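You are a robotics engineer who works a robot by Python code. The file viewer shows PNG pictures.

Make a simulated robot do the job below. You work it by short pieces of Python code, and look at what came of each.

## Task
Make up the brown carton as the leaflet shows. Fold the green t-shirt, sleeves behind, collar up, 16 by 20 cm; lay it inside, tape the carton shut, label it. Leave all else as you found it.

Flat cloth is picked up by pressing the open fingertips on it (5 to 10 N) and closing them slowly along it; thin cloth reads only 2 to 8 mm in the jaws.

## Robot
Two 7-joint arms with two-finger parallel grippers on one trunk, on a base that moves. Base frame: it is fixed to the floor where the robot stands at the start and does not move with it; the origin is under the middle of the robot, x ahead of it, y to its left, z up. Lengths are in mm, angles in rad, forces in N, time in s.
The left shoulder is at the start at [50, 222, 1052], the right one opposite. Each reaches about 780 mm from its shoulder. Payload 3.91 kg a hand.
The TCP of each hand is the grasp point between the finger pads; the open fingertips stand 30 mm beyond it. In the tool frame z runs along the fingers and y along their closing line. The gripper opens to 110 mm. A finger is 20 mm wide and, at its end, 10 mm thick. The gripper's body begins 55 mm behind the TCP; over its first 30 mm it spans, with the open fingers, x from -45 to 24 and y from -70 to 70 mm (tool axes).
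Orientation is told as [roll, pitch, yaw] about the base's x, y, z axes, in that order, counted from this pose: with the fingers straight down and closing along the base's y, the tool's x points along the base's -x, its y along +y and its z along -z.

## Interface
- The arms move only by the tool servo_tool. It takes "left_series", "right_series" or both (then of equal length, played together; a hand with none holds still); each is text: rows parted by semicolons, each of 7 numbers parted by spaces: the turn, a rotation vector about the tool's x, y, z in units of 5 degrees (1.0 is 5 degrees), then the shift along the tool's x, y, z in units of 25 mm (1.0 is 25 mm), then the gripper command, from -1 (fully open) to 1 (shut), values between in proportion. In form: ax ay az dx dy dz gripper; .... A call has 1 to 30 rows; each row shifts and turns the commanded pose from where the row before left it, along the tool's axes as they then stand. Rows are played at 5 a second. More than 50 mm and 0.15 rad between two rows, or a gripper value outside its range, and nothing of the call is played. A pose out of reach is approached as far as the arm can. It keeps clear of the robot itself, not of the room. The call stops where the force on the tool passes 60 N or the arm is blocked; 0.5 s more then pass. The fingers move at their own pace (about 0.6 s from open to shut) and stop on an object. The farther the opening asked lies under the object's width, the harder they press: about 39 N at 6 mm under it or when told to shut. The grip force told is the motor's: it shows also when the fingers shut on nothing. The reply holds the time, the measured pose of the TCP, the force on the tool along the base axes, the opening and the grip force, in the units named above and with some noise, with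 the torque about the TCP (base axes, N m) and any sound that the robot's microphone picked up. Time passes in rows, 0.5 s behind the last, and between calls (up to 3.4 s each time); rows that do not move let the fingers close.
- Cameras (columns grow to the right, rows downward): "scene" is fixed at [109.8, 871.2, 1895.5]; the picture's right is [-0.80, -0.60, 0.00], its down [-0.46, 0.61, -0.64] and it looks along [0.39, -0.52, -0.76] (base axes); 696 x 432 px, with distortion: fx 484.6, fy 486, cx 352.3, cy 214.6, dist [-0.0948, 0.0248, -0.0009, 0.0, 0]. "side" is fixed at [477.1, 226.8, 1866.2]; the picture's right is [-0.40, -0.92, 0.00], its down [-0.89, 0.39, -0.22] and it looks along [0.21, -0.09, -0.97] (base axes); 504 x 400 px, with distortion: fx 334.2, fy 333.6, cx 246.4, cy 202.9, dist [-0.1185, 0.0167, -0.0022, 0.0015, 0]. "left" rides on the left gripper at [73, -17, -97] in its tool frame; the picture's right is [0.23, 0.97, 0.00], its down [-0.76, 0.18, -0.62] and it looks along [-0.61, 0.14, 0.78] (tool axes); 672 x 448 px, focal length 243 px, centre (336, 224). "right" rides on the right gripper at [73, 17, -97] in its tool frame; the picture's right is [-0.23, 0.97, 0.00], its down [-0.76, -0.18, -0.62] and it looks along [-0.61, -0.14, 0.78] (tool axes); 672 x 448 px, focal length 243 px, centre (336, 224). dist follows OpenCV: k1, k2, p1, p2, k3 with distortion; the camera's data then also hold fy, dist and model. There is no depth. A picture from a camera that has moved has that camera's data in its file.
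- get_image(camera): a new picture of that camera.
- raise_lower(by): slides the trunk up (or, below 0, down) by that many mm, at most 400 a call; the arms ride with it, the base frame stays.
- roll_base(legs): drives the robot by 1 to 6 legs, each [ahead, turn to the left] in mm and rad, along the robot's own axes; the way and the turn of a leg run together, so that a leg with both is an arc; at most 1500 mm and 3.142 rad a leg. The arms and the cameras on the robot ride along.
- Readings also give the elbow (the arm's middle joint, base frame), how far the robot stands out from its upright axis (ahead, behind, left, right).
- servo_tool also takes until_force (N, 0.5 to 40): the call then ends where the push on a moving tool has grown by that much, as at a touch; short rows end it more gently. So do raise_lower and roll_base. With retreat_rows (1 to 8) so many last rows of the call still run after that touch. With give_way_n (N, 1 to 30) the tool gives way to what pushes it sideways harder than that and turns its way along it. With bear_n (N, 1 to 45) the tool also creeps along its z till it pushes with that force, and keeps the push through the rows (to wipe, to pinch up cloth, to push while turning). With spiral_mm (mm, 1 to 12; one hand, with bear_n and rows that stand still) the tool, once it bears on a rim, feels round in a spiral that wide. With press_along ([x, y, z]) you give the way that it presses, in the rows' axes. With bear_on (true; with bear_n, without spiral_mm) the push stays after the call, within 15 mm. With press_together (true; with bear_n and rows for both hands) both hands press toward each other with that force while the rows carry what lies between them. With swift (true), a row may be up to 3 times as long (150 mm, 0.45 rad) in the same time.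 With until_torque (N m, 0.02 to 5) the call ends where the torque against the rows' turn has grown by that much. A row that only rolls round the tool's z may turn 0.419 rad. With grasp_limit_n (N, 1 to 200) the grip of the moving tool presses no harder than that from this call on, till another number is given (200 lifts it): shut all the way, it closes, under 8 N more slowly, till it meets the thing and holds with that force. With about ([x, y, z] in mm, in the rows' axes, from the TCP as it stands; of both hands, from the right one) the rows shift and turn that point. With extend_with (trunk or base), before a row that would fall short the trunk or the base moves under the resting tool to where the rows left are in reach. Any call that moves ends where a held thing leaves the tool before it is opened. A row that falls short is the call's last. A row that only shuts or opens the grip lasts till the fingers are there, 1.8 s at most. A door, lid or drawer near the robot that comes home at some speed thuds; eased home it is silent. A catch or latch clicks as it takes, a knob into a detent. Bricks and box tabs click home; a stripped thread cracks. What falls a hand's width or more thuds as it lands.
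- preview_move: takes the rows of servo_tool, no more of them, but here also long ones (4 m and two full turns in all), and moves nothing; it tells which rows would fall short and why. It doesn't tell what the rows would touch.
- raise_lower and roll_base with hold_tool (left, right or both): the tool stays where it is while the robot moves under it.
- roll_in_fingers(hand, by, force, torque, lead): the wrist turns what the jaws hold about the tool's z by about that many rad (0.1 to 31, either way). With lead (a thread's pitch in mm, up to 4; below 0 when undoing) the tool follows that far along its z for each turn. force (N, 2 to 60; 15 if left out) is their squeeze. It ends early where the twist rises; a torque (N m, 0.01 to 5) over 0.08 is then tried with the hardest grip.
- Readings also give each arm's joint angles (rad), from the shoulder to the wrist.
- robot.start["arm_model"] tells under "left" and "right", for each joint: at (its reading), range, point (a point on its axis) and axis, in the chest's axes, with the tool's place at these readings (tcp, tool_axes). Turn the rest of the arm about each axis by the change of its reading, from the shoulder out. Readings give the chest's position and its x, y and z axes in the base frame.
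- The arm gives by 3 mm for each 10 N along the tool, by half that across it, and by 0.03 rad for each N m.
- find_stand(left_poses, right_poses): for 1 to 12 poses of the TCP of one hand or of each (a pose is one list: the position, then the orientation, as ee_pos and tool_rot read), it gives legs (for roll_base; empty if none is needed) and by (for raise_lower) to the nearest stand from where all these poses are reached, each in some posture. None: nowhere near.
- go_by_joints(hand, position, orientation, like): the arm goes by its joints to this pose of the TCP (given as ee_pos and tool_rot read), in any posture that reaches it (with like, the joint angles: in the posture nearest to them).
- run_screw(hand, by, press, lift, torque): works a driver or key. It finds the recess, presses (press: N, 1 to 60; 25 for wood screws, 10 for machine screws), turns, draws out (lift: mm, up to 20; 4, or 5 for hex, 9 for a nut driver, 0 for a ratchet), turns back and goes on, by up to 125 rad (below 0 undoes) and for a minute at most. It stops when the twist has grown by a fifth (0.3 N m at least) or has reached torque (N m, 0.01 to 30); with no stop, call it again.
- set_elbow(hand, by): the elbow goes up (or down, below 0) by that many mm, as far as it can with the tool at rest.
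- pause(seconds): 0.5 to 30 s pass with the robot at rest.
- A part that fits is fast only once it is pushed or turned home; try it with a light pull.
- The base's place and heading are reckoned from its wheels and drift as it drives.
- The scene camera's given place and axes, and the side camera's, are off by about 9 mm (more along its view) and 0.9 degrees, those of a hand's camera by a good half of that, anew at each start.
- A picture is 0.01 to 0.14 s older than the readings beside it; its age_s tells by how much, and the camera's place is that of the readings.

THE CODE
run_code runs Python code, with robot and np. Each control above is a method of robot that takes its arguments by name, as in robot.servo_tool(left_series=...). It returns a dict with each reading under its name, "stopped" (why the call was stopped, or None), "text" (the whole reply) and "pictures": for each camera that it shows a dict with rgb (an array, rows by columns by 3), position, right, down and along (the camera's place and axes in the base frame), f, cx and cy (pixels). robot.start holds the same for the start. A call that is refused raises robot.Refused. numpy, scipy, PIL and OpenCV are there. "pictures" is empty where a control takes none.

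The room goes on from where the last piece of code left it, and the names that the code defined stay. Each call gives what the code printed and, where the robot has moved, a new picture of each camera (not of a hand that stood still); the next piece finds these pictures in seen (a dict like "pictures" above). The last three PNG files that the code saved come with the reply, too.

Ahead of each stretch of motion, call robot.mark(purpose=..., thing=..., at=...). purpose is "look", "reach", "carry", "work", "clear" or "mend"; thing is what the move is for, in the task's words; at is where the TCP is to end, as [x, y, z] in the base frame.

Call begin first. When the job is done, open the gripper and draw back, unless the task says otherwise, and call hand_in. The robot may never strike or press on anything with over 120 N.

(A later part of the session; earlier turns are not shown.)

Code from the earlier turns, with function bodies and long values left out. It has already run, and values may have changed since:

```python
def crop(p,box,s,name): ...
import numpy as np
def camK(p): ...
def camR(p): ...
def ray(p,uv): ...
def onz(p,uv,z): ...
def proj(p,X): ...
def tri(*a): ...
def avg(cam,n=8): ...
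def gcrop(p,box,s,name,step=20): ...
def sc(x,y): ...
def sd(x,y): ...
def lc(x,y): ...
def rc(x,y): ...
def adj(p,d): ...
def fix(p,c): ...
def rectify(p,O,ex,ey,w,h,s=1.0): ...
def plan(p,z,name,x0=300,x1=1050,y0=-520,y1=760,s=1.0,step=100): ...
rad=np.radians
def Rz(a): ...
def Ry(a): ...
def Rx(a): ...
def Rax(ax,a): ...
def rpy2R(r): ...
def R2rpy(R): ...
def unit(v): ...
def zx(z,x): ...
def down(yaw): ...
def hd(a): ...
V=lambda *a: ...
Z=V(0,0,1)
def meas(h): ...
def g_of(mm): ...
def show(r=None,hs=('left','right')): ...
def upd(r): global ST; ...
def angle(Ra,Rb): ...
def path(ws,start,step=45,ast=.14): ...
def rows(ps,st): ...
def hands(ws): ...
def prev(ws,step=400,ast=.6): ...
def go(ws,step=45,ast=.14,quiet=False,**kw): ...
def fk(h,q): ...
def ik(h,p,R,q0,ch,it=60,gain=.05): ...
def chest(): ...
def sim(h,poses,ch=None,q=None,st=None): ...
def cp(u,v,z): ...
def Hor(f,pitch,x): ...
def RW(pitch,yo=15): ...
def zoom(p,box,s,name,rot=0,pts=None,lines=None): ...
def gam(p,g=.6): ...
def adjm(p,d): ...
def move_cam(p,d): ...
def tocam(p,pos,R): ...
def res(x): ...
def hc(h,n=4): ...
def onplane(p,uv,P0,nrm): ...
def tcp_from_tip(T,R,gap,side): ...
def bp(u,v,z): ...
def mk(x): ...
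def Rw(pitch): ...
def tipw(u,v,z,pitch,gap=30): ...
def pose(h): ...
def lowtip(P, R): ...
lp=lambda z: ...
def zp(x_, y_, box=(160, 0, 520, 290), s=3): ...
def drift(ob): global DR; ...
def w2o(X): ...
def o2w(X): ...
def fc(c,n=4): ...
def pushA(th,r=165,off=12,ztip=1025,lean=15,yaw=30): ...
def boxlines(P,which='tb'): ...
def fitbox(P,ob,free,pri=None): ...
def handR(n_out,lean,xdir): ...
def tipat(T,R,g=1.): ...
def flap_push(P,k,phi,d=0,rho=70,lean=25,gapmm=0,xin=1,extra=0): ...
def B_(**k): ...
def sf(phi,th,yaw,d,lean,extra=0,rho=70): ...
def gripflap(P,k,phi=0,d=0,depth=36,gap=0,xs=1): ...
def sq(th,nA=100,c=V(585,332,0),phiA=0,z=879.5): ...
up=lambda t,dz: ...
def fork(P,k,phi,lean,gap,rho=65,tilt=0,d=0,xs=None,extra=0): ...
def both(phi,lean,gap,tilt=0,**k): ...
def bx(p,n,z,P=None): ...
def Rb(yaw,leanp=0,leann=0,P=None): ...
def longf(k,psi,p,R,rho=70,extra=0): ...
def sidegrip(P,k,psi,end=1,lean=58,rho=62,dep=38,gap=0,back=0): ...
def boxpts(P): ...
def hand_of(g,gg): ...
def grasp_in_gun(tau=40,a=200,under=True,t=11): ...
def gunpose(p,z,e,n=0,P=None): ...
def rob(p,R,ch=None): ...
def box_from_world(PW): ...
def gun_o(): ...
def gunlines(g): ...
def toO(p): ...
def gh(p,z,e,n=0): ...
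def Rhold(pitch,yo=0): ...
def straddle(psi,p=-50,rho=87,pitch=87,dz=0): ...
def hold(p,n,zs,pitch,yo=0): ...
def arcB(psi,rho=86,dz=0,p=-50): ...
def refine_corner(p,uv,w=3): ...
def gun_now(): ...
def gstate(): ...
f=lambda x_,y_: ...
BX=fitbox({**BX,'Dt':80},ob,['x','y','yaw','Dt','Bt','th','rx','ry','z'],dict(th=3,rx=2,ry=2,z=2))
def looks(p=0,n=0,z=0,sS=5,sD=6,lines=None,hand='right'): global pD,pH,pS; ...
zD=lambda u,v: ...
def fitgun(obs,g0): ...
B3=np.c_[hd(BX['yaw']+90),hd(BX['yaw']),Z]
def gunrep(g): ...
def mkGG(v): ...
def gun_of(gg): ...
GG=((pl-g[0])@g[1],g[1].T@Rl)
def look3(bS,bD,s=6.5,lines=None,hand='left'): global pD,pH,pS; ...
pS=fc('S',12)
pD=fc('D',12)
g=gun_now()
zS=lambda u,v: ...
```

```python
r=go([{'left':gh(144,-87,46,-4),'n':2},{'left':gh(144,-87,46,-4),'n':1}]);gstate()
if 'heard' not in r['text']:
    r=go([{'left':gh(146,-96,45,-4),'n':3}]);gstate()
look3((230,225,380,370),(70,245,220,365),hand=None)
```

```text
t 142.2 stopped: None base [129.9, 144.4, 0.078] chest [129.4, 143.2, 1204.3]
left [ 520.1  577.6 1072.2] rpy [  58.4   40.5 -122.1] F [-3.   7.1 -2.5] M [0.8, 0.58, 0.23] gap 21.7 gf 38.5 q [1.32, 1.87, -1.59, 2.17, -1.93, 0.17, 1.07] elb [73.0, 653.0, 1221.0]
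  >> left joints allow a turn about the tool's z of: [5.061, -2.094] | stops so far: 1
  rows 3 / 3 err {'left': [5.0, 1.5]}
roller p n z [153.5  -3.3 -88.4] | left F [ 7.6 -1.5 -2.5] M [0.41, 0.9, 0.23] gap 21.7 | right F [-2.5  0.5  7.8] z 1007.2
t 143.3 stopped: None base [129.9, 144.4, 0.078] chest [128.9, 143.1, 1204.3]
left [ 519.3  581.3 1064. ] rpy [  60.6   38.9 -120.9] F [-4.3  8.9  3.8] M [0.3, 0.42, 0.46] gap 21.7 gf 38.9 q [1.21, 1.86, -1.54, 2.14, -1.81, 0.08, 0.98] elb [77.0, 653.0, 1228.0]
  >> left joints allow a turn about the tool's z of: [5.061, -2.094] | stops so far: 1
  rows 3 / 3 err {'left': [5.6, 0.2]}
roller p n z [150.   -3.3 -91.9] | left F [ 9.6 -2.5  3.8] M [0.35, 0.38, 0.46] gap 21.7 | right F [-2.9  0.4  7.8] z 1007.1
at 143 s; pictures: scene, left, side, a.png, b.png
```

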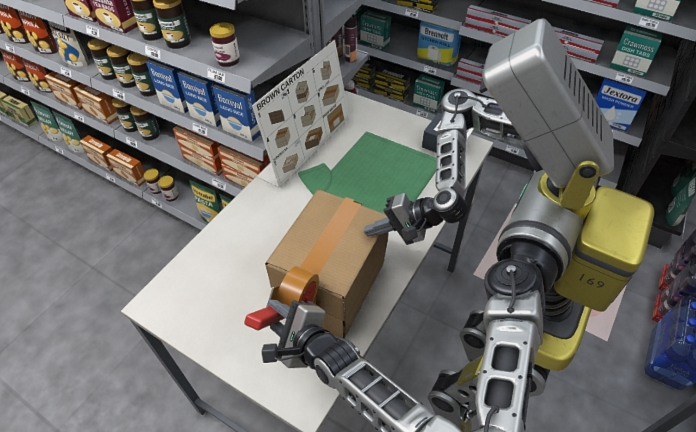

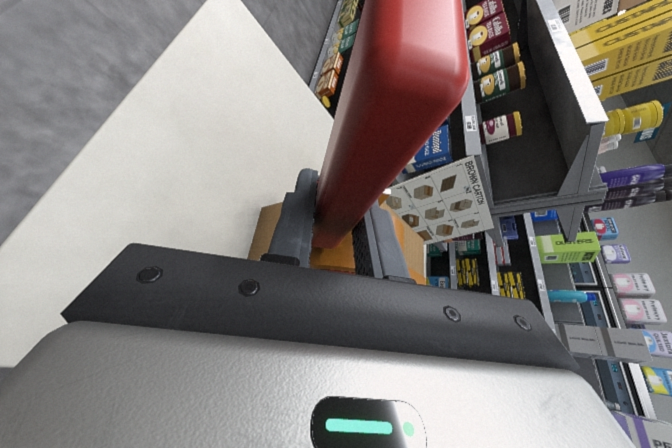

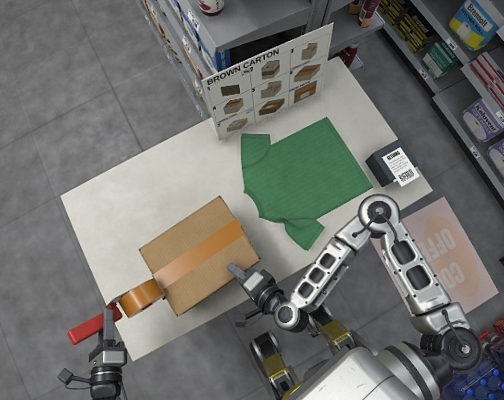

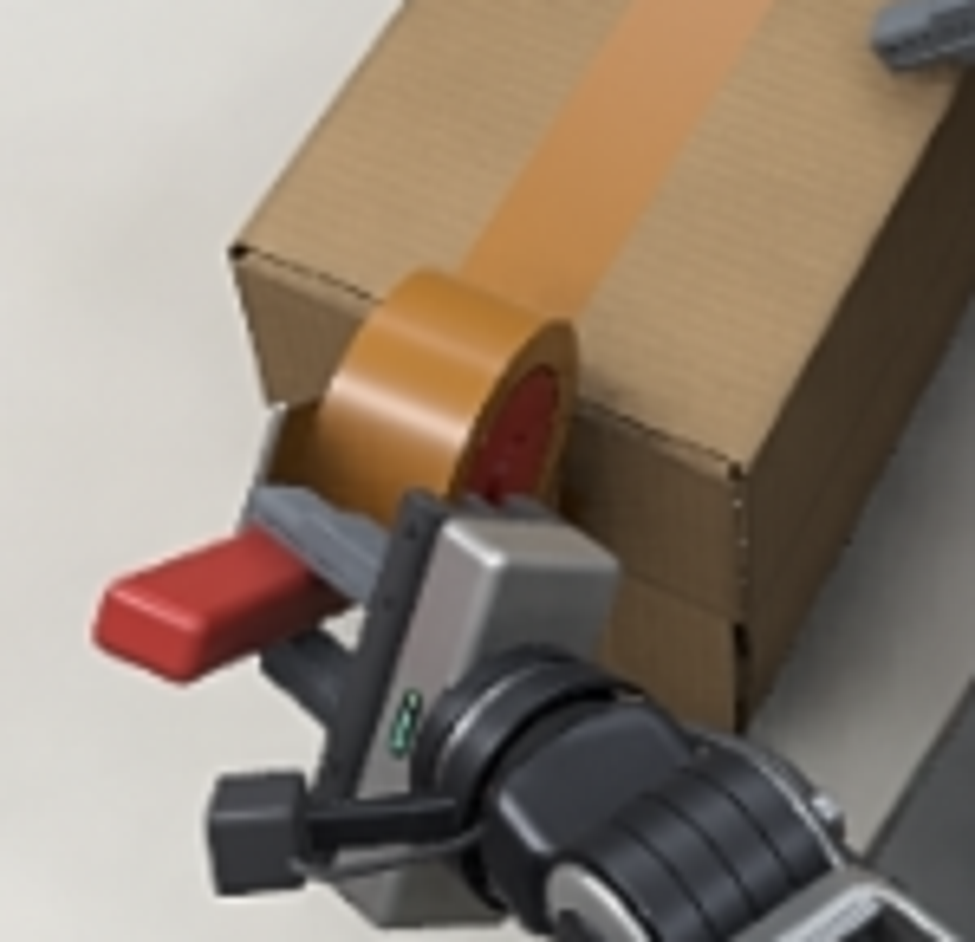

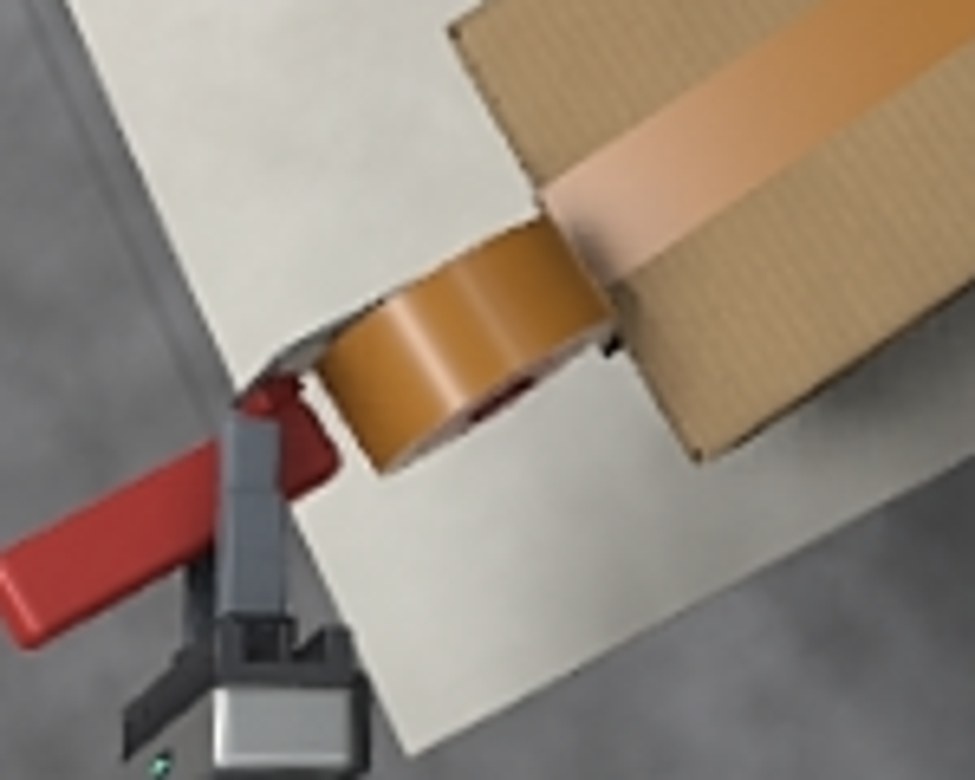

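```python
AN=bx(133,-8,-52)
def gtw(psi,e,d,x0,dz,A=None):
    A=AN if A is None else A
    u=hd(BX['yaw']+90+psi);c=hd(BX['yaw']+psi)
    return (A+d*c+x0*u+dz*Z,np.c_[u*np.cos(rad(e))+Z*np.sin(rad(e)),-u*np.sin(rad(e))+Z*np.cos(rad(e)),c])
def ghw(*a,**k): return (*hand_of(gtw(*a,**k),GG),1.)
def gunpts(g):
    o,R=g;P=[]
    for t in(-28,30): P+=[o+R@V(101.9+53.5*np.cos(w),63.9+53.5*np.sin(w),t) for w in np.linspace(0,2*np.pi,48)]+[o+R@V(12*np.cos(w),12*np.sin(w),t) for w in np.linspace(0,2*np.pi,12)]+[o+R@V(10.7,31.4,t)]
    return np.array(P)
def clear_box(g):
    q=(gunpts(g)-bx(0,0,0))@B3;d=np.c_[np.abs(q[:,0])-133,np.abs(q[:,1])-103,q[:,2]-4]
    return (np.linalg.norm(np.maximum(d,0),axis=1)+np.minimum(d.max(1),0)).min()
for sgn in (1,-1):
    tw=[(0,38,4,26,-38),(25*sgn,33,15*sgn,28,-38),(55*sgn,35,28*sgn,20,-42),(80*sgn,40,35*sgn,10,-48),(80*sgn,58,35*sgn,8,-60)]
    print([round(clear_box(gtw(*w)),1) for w in tw])
    sim('left',[ghw(*w) for w in tw]);prev([{'left':ghw(*w)} for w in tw])
```

```text
[np.float64(14.2), np.float64(9.4), np.float64(4.8), np.float64(6.0), np.float64(-0.9)]
left [ 512.9  610.6 1049.9] q [0.55, 1.91, -1.13, 2.01, -2.06, -0.32, 1.41] elbow [ 103.  651. 1280.] worst 0.0
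left [ 450.1  595.  1037.2] q [0.7, 2.01, -1.46, 2.4, -0.8, -0.67, 0.26] elbow [  72.  640. 1289.] worst 0.0
left [ 410.7  527.8 1038.4] q [0.59, 1.57, -1.34, 2.49, -0.31, -1.79, -0.22] elbow [ 152.  666. 1191.] worst 84.1
left [ 416.3  465.5 1044.6] q [0.04, 0.27, -0.54, 2.49, -1.18, -1.99, -1.4] elbow [183. 439. 915.] worst 60.7
left [ 475.3  467.  1065.6] q [0.22, -0.21, -0.24, 2.28, -1.34, -1.8, -1.95] elbow [249. 307. 926.] worst 0.0
5 rows: left hand would fall short: row 3, 4, 5 (row 3: joint 4 at its end (1 is at the shoulder); short by 60.0 mm and 0.401 rad; another posture of the arm reaches the last pose; with extend_with the robot looks for a place from which the rows are in reach)
[np.float64(14.2), np.float64(8.6), np.float64(3.2), np.float64(4.0), np.float64(-2.9)]
left [ 512.9  610.6 1049.9] q [0.55, 1.91, -1.13, 2.01, -2.06, -0.32, 1.41] elbow [ 103.  651. 1280.] worst 0.0
left [ 569.3  634.7 1037.2] q [-0.74, 1.96, -0.09, 1.35, -2.46, -1.02, 1.94] elbow [ 229.  651. 1273.] worst 0.0
left [ 640.7  604.8 1038.4] q [-1.13, 2.38, 0.01, 0.62, -2.2, -1.76, 1.97] elbow [ 349.  588. 1278.] worst 135.7
left [ 672.8  554.  1044.6] q [-1.13, 2.54, 0.04, 0.31, -2.2, -1.99, 1.9] elbow [ 378.  555. 1290.] worst 220.5
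left [ 617.8  532.4 1065.6] q [-1.13, 2.53, 0.0, 0.79, -2.44, -1.73, 1.51] elbow [ 376.  558. 1289.] worst 170.8
5 rows: left hand would fall short: row 3, 4, 5 (row 3: the arm is stretched; short by 4.0 mm and 0.017 rad; another posture of the arm reaches the last pose; with extend_with the robot looks for a place from which the rows are in reach)
at 143 s; pictures: scene, side
```

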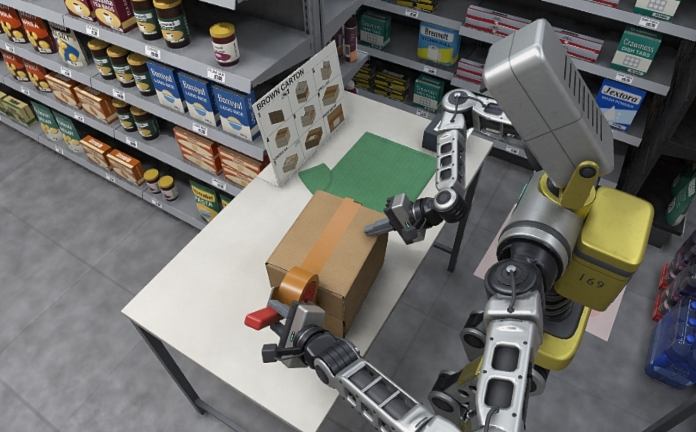

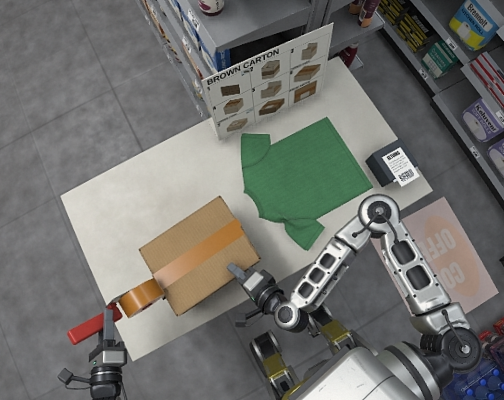

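```python
robot.mark(purpose='mend',thing='tape: start the free span near the top edge',at=gh(141,-14,24,5)[0].tolist())
r=go([{'left':gh(157,-82,38,0),'step':25},{'left':gh(156,-30,26,5),'step':25},{'left':gh(150,-15,24,5)},{'left':gh(141,-15,24,5),'n':2},{'left':gh(141,-13,24,5),'n':1}]);gstate()
r=go([{'left':gh(150,-18,24,5)},{'left':gh(166,-42,26,3),'step':20}]);gstate()
look3((250,245,360,350),(90,245,200,345),s=9,hand=None)
```

```text
t 145.7 stopped: None base [129.9, 144.4, 0.078] chest [129.5, 142.7, 1203.1]
left [ 519.  629. 1090.] rpy [  75.4   23.  -113.4] F [-0.9  1.8 -2.5] M [0.71, 0.48, 0.37] gap 21.7 gf 38.8 q [0.34, 1.99, -0.96, 1.91, -2.12, -0.56, 1.78] elb [116.0, 644.0, 1308.0]
  >> left joints allow a turn about the tool's z of: [5.236, -1.396] | heard: rip | stops so far: 1
  rows 8 / 8 err {'left': [1.5, 0.9]}
roller p n z [143.3   5.6 -14.3] | left F [ 1.9 -0.5 -2.5] M [0.33, 0.79, 0.37] gap 21.7 | right F [-2.6 -0.   7.6] z 1007.1
t 146.6 stopped: None base [129.9, 144.4, 0.078] chest [129.5, 142.6, 1203.1]
left [ 512.7  648.2 1066.7] rpy [  74.9   23.9 -113.8] F [-0.2 -1.  -2.6] M [0.48, 0.39, 0.58] gap 21.7 gf 38.9 q [0.3, 1.95, -1.0, 1.83, -2.16, -0.63, 1.76] elb [122.0, 649.0, 1297.0]
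  >> left joints allow a turn about the tool's z of: [5.236, -1.396] | stops so far: 1
  rows 3 / 3 err {'left': [1.1, 0.4]}
roller p n z [165.6   2.9 -40.6] | left F [-0.9 -0.4 -2.6] M [0.29, 0.55, 0.58] gap 21.7 | right F [-2.   0.1  7.5] z 1007.1
at 147 s; pictures: scene, left, side, a.png, b.png
```

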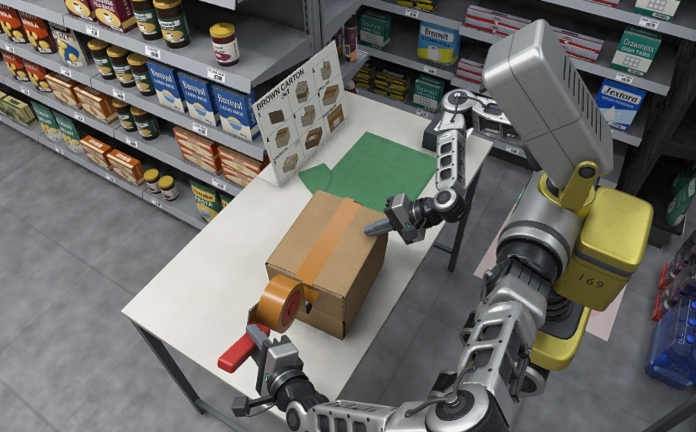

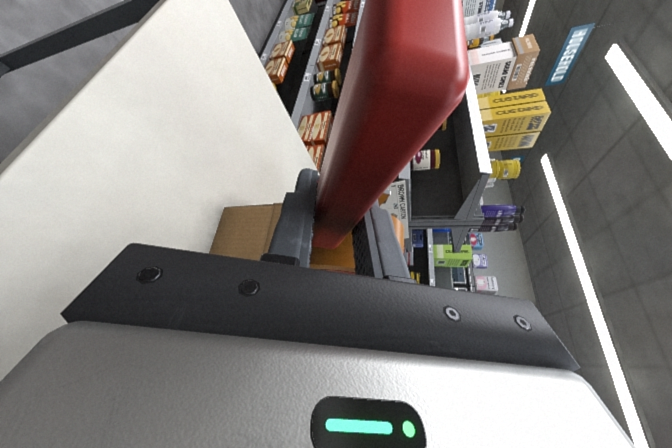

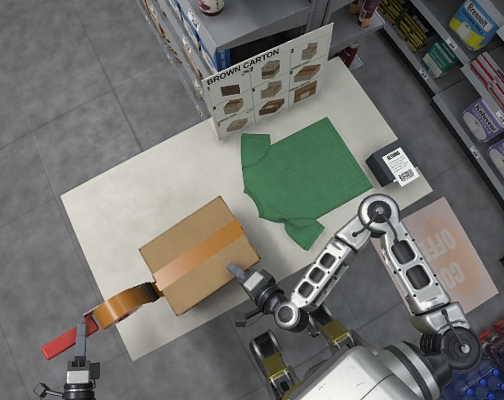

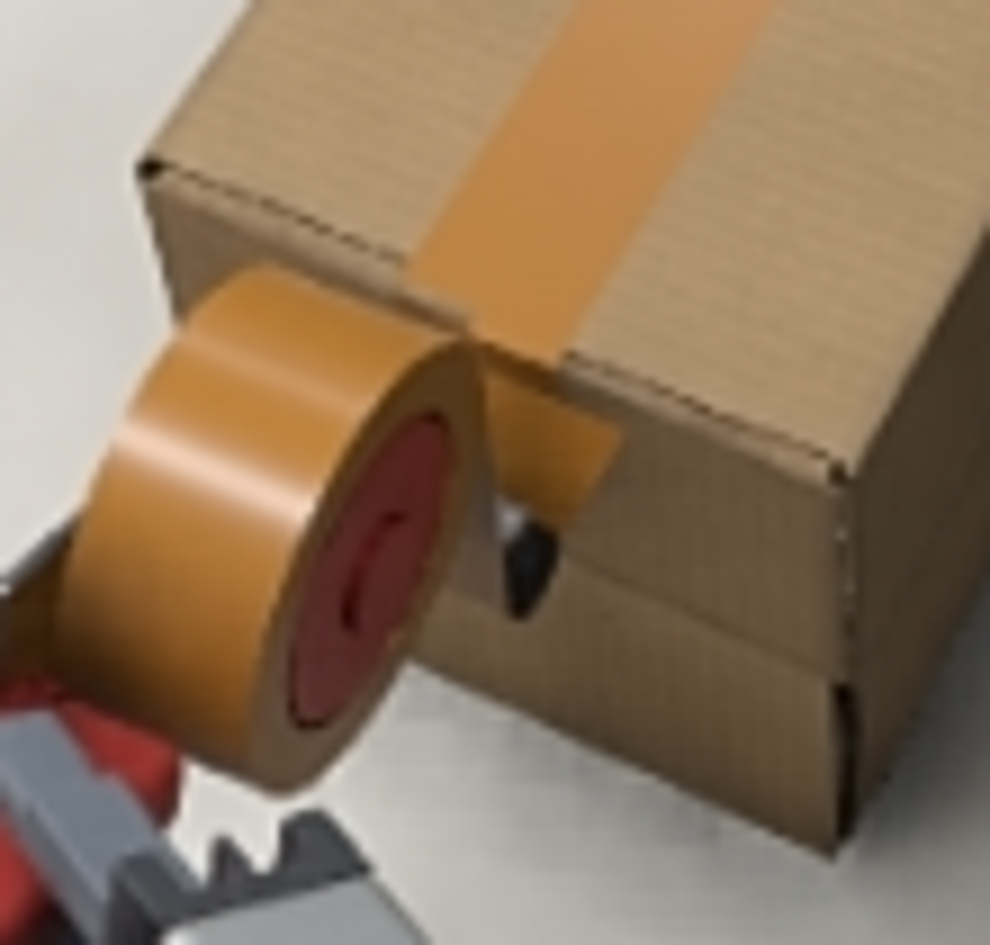

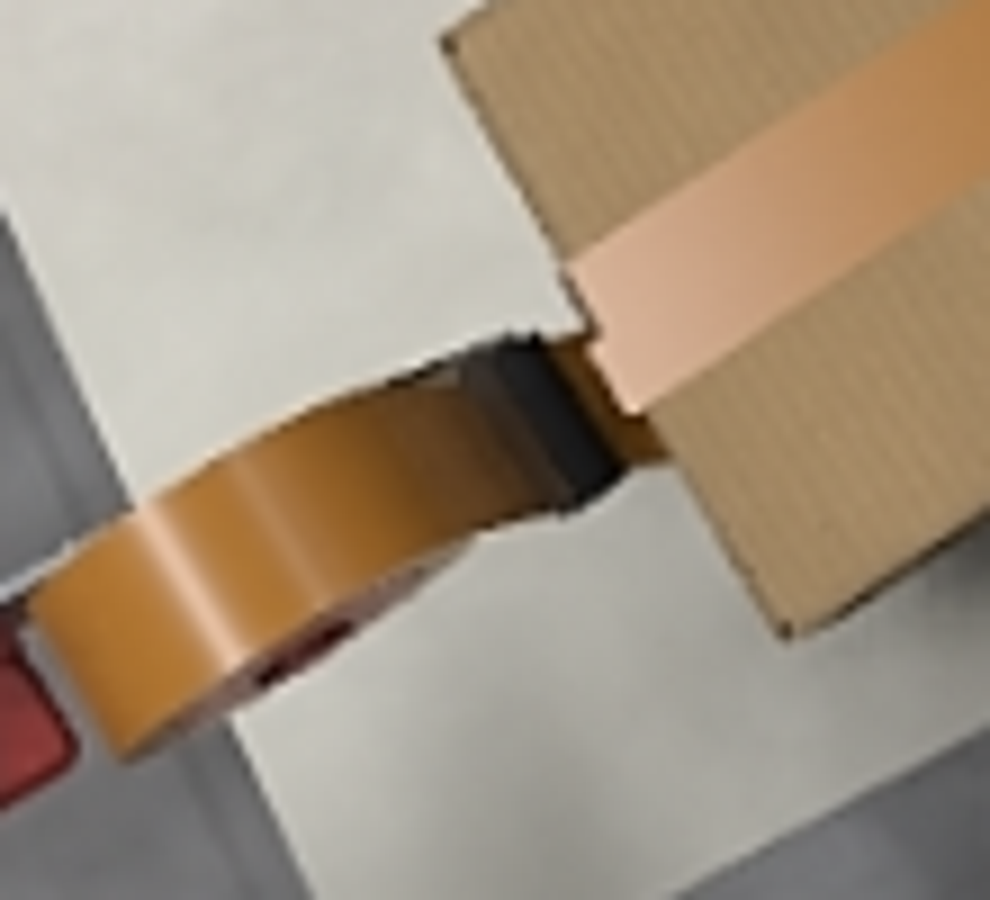

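```python
run=[(165,-46,45,3),(164,-51,62,3),(163,-57,73,3)]
print([round(clear_box(gunpose(*w)),1) for w in run]);sim('left',[gh(*w) for w in run]);rp=prev([{'left':gh(*w)} for w in run])
if 'every row' in rp['text']:
    robot.mark(purpose='work',thing='cut the tape',at=gh(*run[-1])[0].tolist())
    r=go([{'left':gh(*w),'step':22} for w in run]);gstate()
    look3((250,215,380,350),(90,235,210,345),s=7,hand=None)
```

```text
[np.float64(17.4), np.float64(8.3), np.float64(1.8)]
left [ 522.6  597.8 1109.6] q [0.36, 2.1, -0.83, 2.1, -1.9, -0.23, 1.36] elbow [ 106.  629. 1336.] worst 0.0
left [ 533.9  541.8 1131.4] q [0.99, 1.82, -0.99, 2.3, -2.14, 0.53, 1.3] elbow [  98.  657. 1244.] worst 0.0
left [ 541.9  502.  1133.5] q [1.01, 1.62, -0.9, 2.39, -2.3, 0.91, 1.32] elbow [ 145.  666. 1214.] worst 0.0
3 rows: every row is in reach
t 148.8 stopped: None base [129.9, 144.5, 0.078] chest [128.5, 142.8, 1206.0]
left [ 540.9  505.5 1142.3] rpy [  25.7   56.1 -147.6] F [-2.5  6.4 11.3] M [0.55, 1.1, 0.09] gap 21.7 gf 37.9 q [0.72, 1.65, -0.62, 2.38, -2.28, 0.89, 1.31] elb [143.0, 665.0, 1226.0]
  >> left joints allow a turn about the tool's z of: [5.236, -1.571] | stops so far: 1
  rows 9 / 9 err {'left': [9.5, 1.0]}
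roller p n z [169.6   3.9 -48.4] | left F [ 6.8 -1.2 11.3] M [0.97, 0.76, 0.09] gap 21.7 | right F [-1.8  0.8  7.4] z 1007.2
at 149 s; pictures: scene, left, side, a.png, b.png
```

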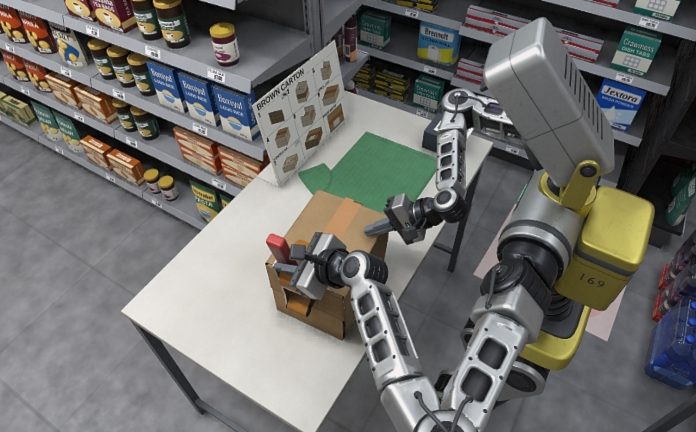

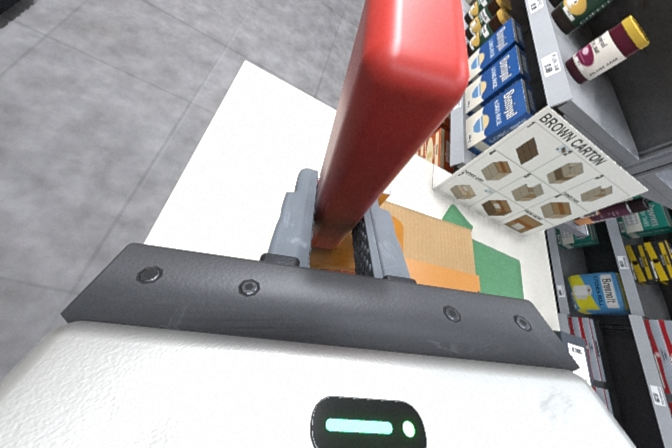

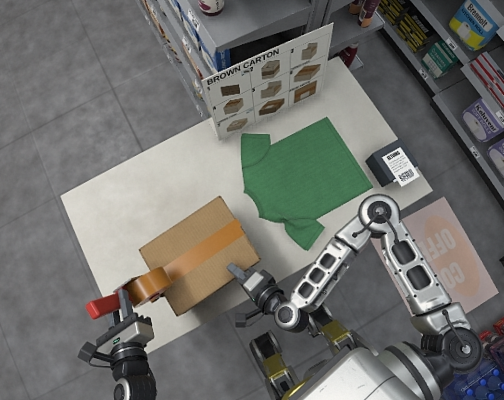

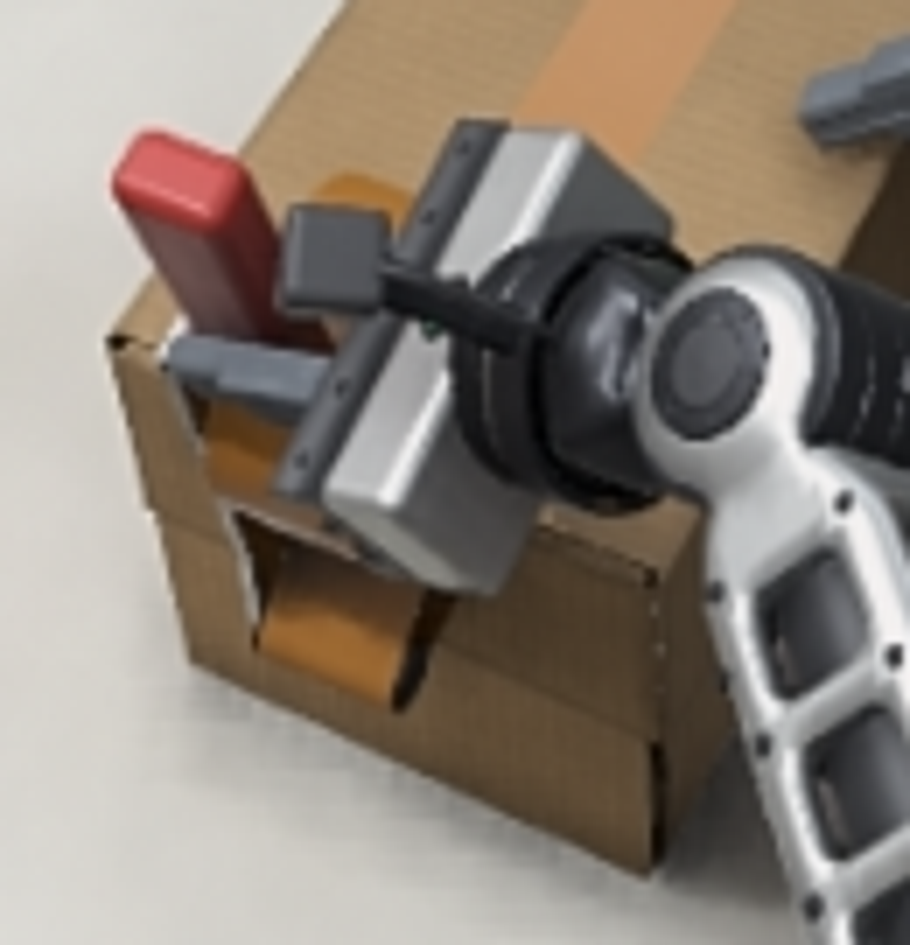

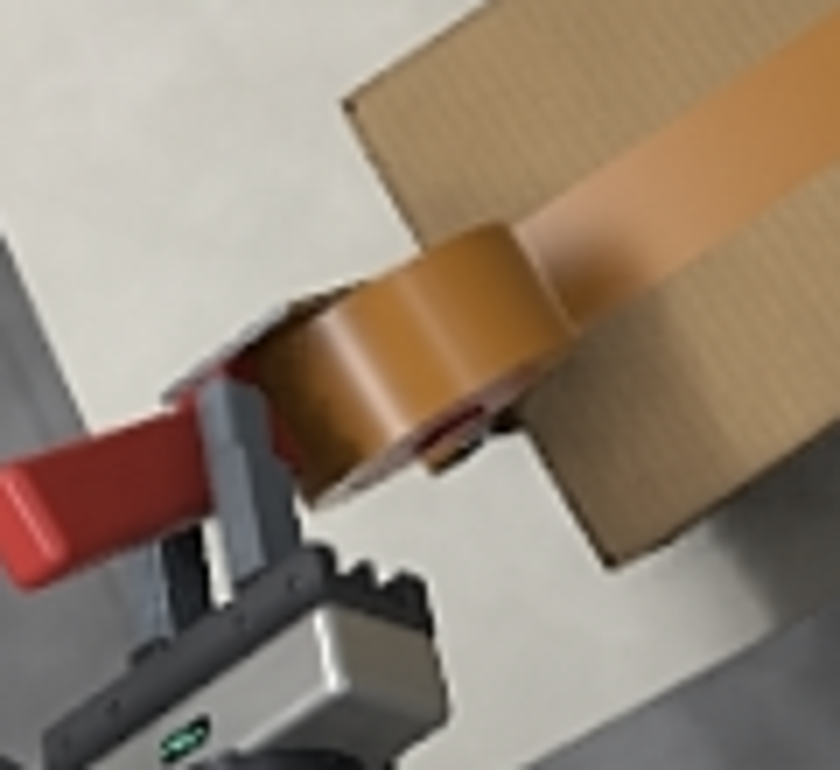

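```python
run=[(165,-50,68,3),(157,-54,61,3),(154.5,-58,59,3),(154.5,-68,58.5,3)]
print([round(clear_box(gunpose(*w)),1) for w in run])
r=go([{'left':gh(*w),'step':14} for w in run]+[{'left':gh(*run[-1])}]);gstate()
look3((250,215,380,350),(90,235,210,345),s=7,hand=None)
```

```text
[np.float64(6.9), np.float64(1.7), np.float64(0.1), np.float64(0.3)]
t 150.4 stopped: None base [129.9, 144.5, 0.078] chest [128.8, 143.0, 1203.5]
left [ 533.2  548.1 1116.1] rpy [  47.    48.6 -130.3] F [-1.5  5.3  7.9] M [0.55, 0.61, 0.64] gap 21.7 gf 38.9 q [0.7, 1.88, -0.86, 2.28, -2.33, 0.35, 1.54] elb [99.0, 652.0, 1271.0]
  >> left joints allow a turn about the tool's z of: [5.061, -1.745] | stops so far: 1
  rows 7 / 7 err {'left': [6.9, 0.6]}
roller p n z [159.7   5.  -62.6] | left F [ 5.5 -0.4  7.9] M [0.49, 0.66, 0.64] gap 21.7 | right F [-2.5  0.6  7.4] z 1007.2
at 150 s; pictures: scene, left, side, a.png, b.png
```

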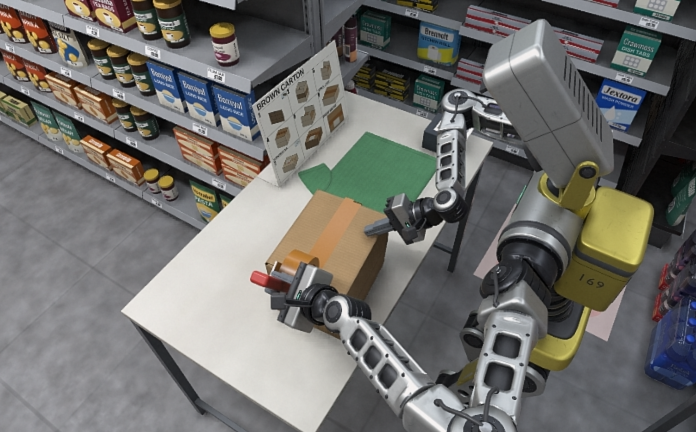

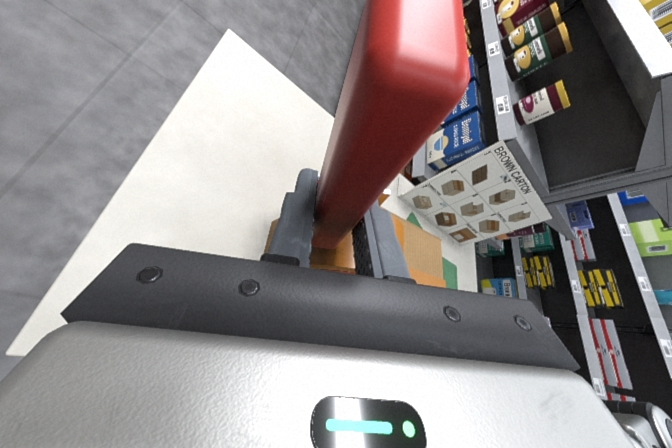

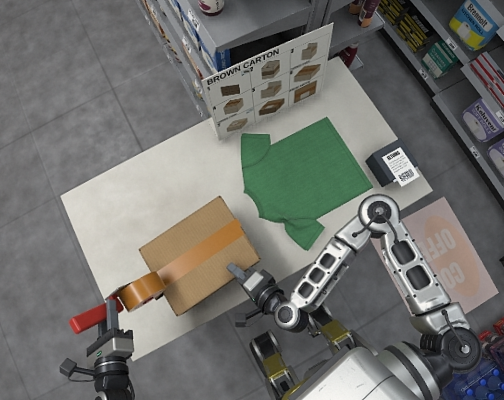

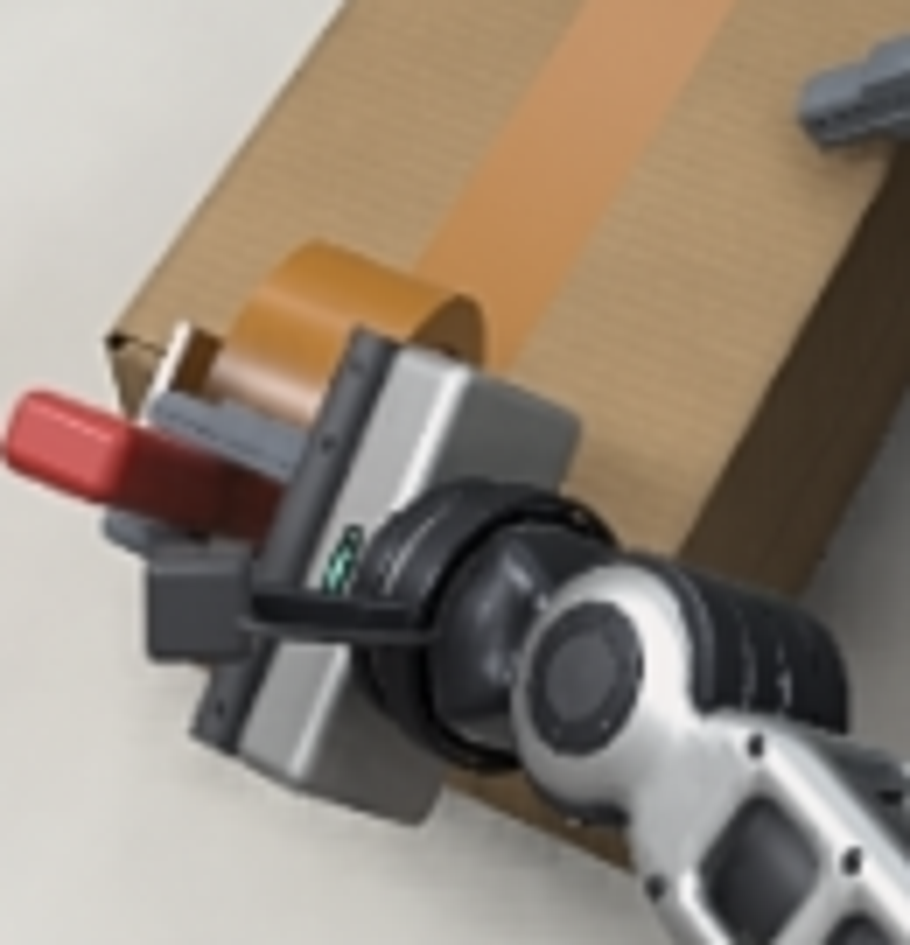

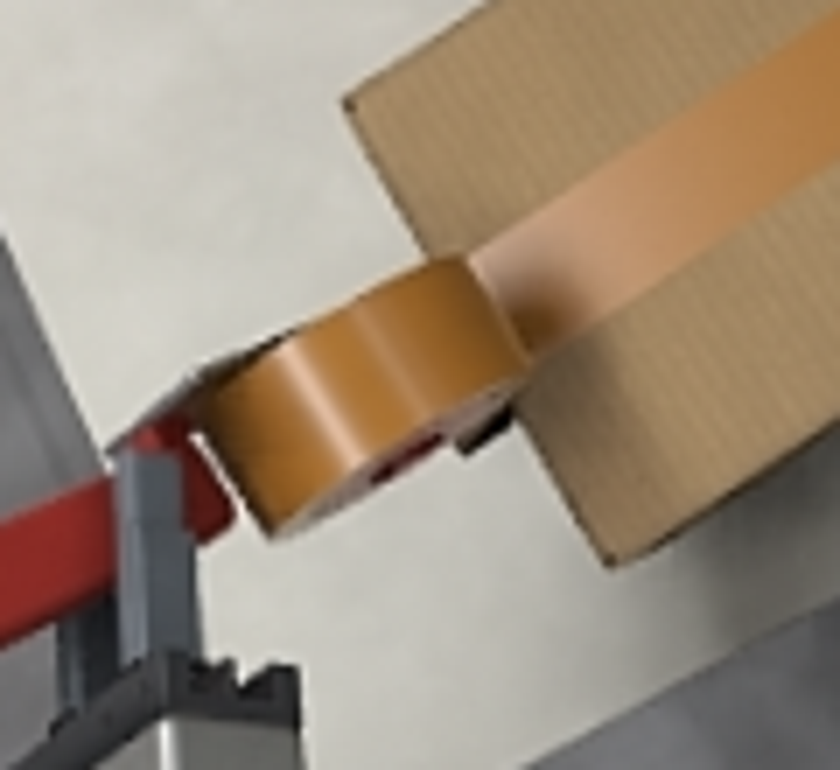

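```python
r=go([{'left':gh(155,-77,58.5,3),'n':3},{'left':gh(155,-77,58.5,3)}]);gstate()
look3((250,215,380,350),(90,235,210,345),s=7,hand=None,lines=gunlines(gun_now()))
```

```text
t 151.3 stopped: None base [129.9, 144.4, 0.078] chest [128.0, 143.1, 1203.5]
left [ 531.7  551.3 1111.6] rpy [  47.6   48.5 -129.8] F [-2.8 12.6 18.9] M [0.11, 0.91, 0.33] gap 21.7 gf 39.2 q [0.72, 1.88, -0.9, 2.27, -2.36, 0.34, 1.56] elb [98.0, 652.0, 1269.0]
  >> left joints allow a turn about the tool's z of: [5.061, -1.745] | stops so far: 1
  rows 4 / 4 err {'left': [12.2, 0.6]}
roller p n z [161.8   4.8 -66.6] | left F [12.9 -0.3 18.9] M [0.87, 0.29, 0.33] gap 21.7 | right F [-3.1  0.3  7.3] z 1007.2
at 151 s; pictures: scene, left, side, a.png, b.png
```

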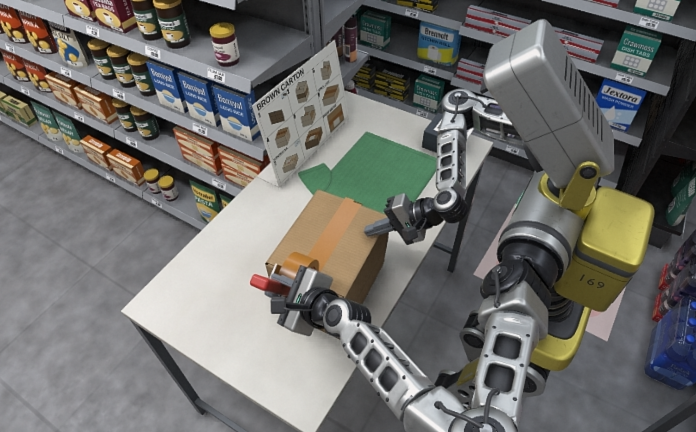

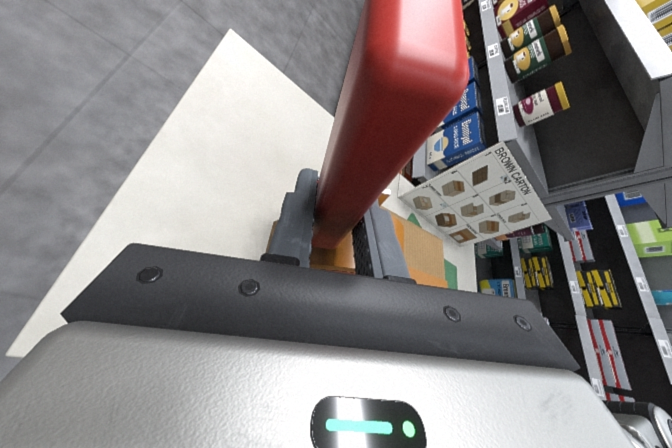

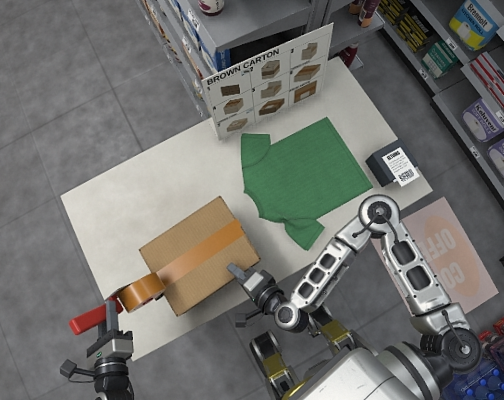

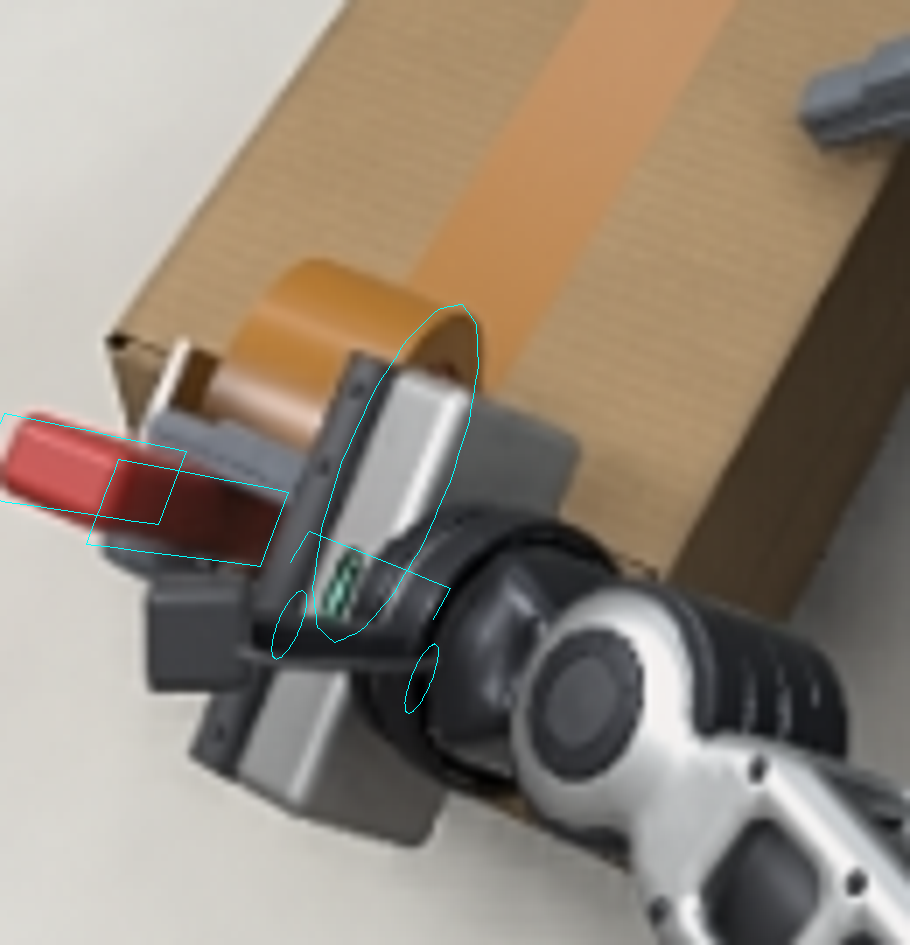

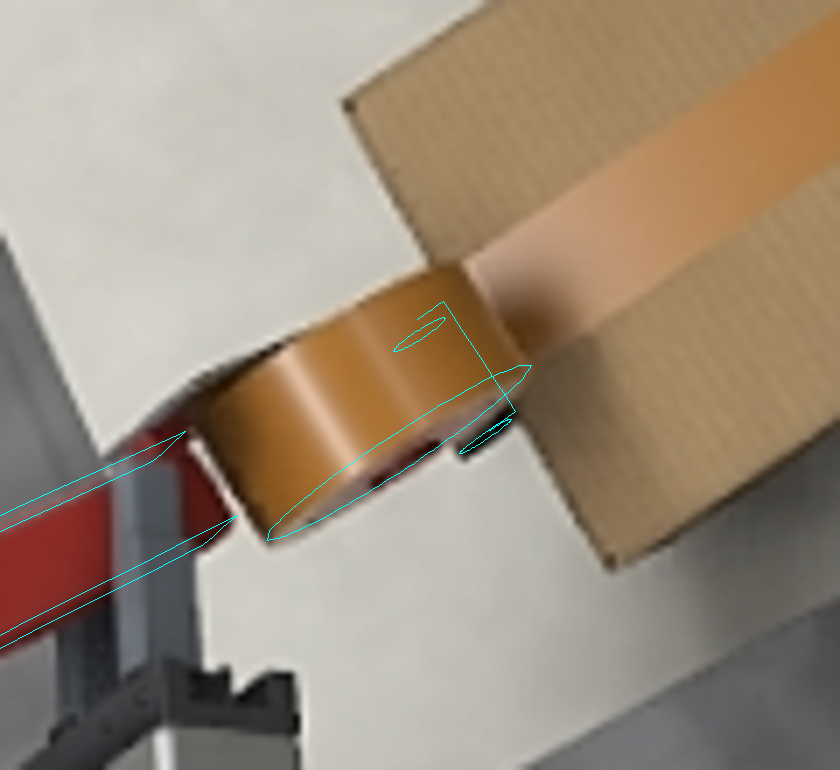

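```python
robot.mark(purpose='clear',thing='tape gun off the wall',at=gh(180,-50,28,3)[0].tolist())
r=go([{'left':gh(162,-62,57,3)},{'left':gh(172,-56,45,3),'step':22},{'left':gh(180,-50,28,3),'step':22}]);gstate()
look3((250,245,360,350),(90,245,200,345),s=9,hand=None)
```

```text
t 153.2 stopped: None base [129.9, 144.4, 0.078] chest [129.5, 142.6, 1204.0]
left [ 510.8  657.3 1064.9] rpy [  73.1   25.8 -114.3] F [-0.2 -3.1 -3. ] M [0.49, 0.19, 0.72] gap 21.7 gf 38.4 q [0.35, 1.94, -1.03, 1.81, -2.22, -0.6, 1.78] elb [118.0, 649.0, 1295.0]
  >> left joints allow a turn about the tool's z of: [5.236, -1.396] | stops so far: 1
  rows 7 / 7 err {'left': [1.5, 0.4]}
roller p n z [180.6   3.  -49.6] | left F [-3.  -0.8 -3. ] M [0.09, 0.52, 0.72] gap 21.7 | right F [-1.7 -1.3  7.3] z 1007.2
at 153 s; pictures: scene, left, side, a.png, b.png
```

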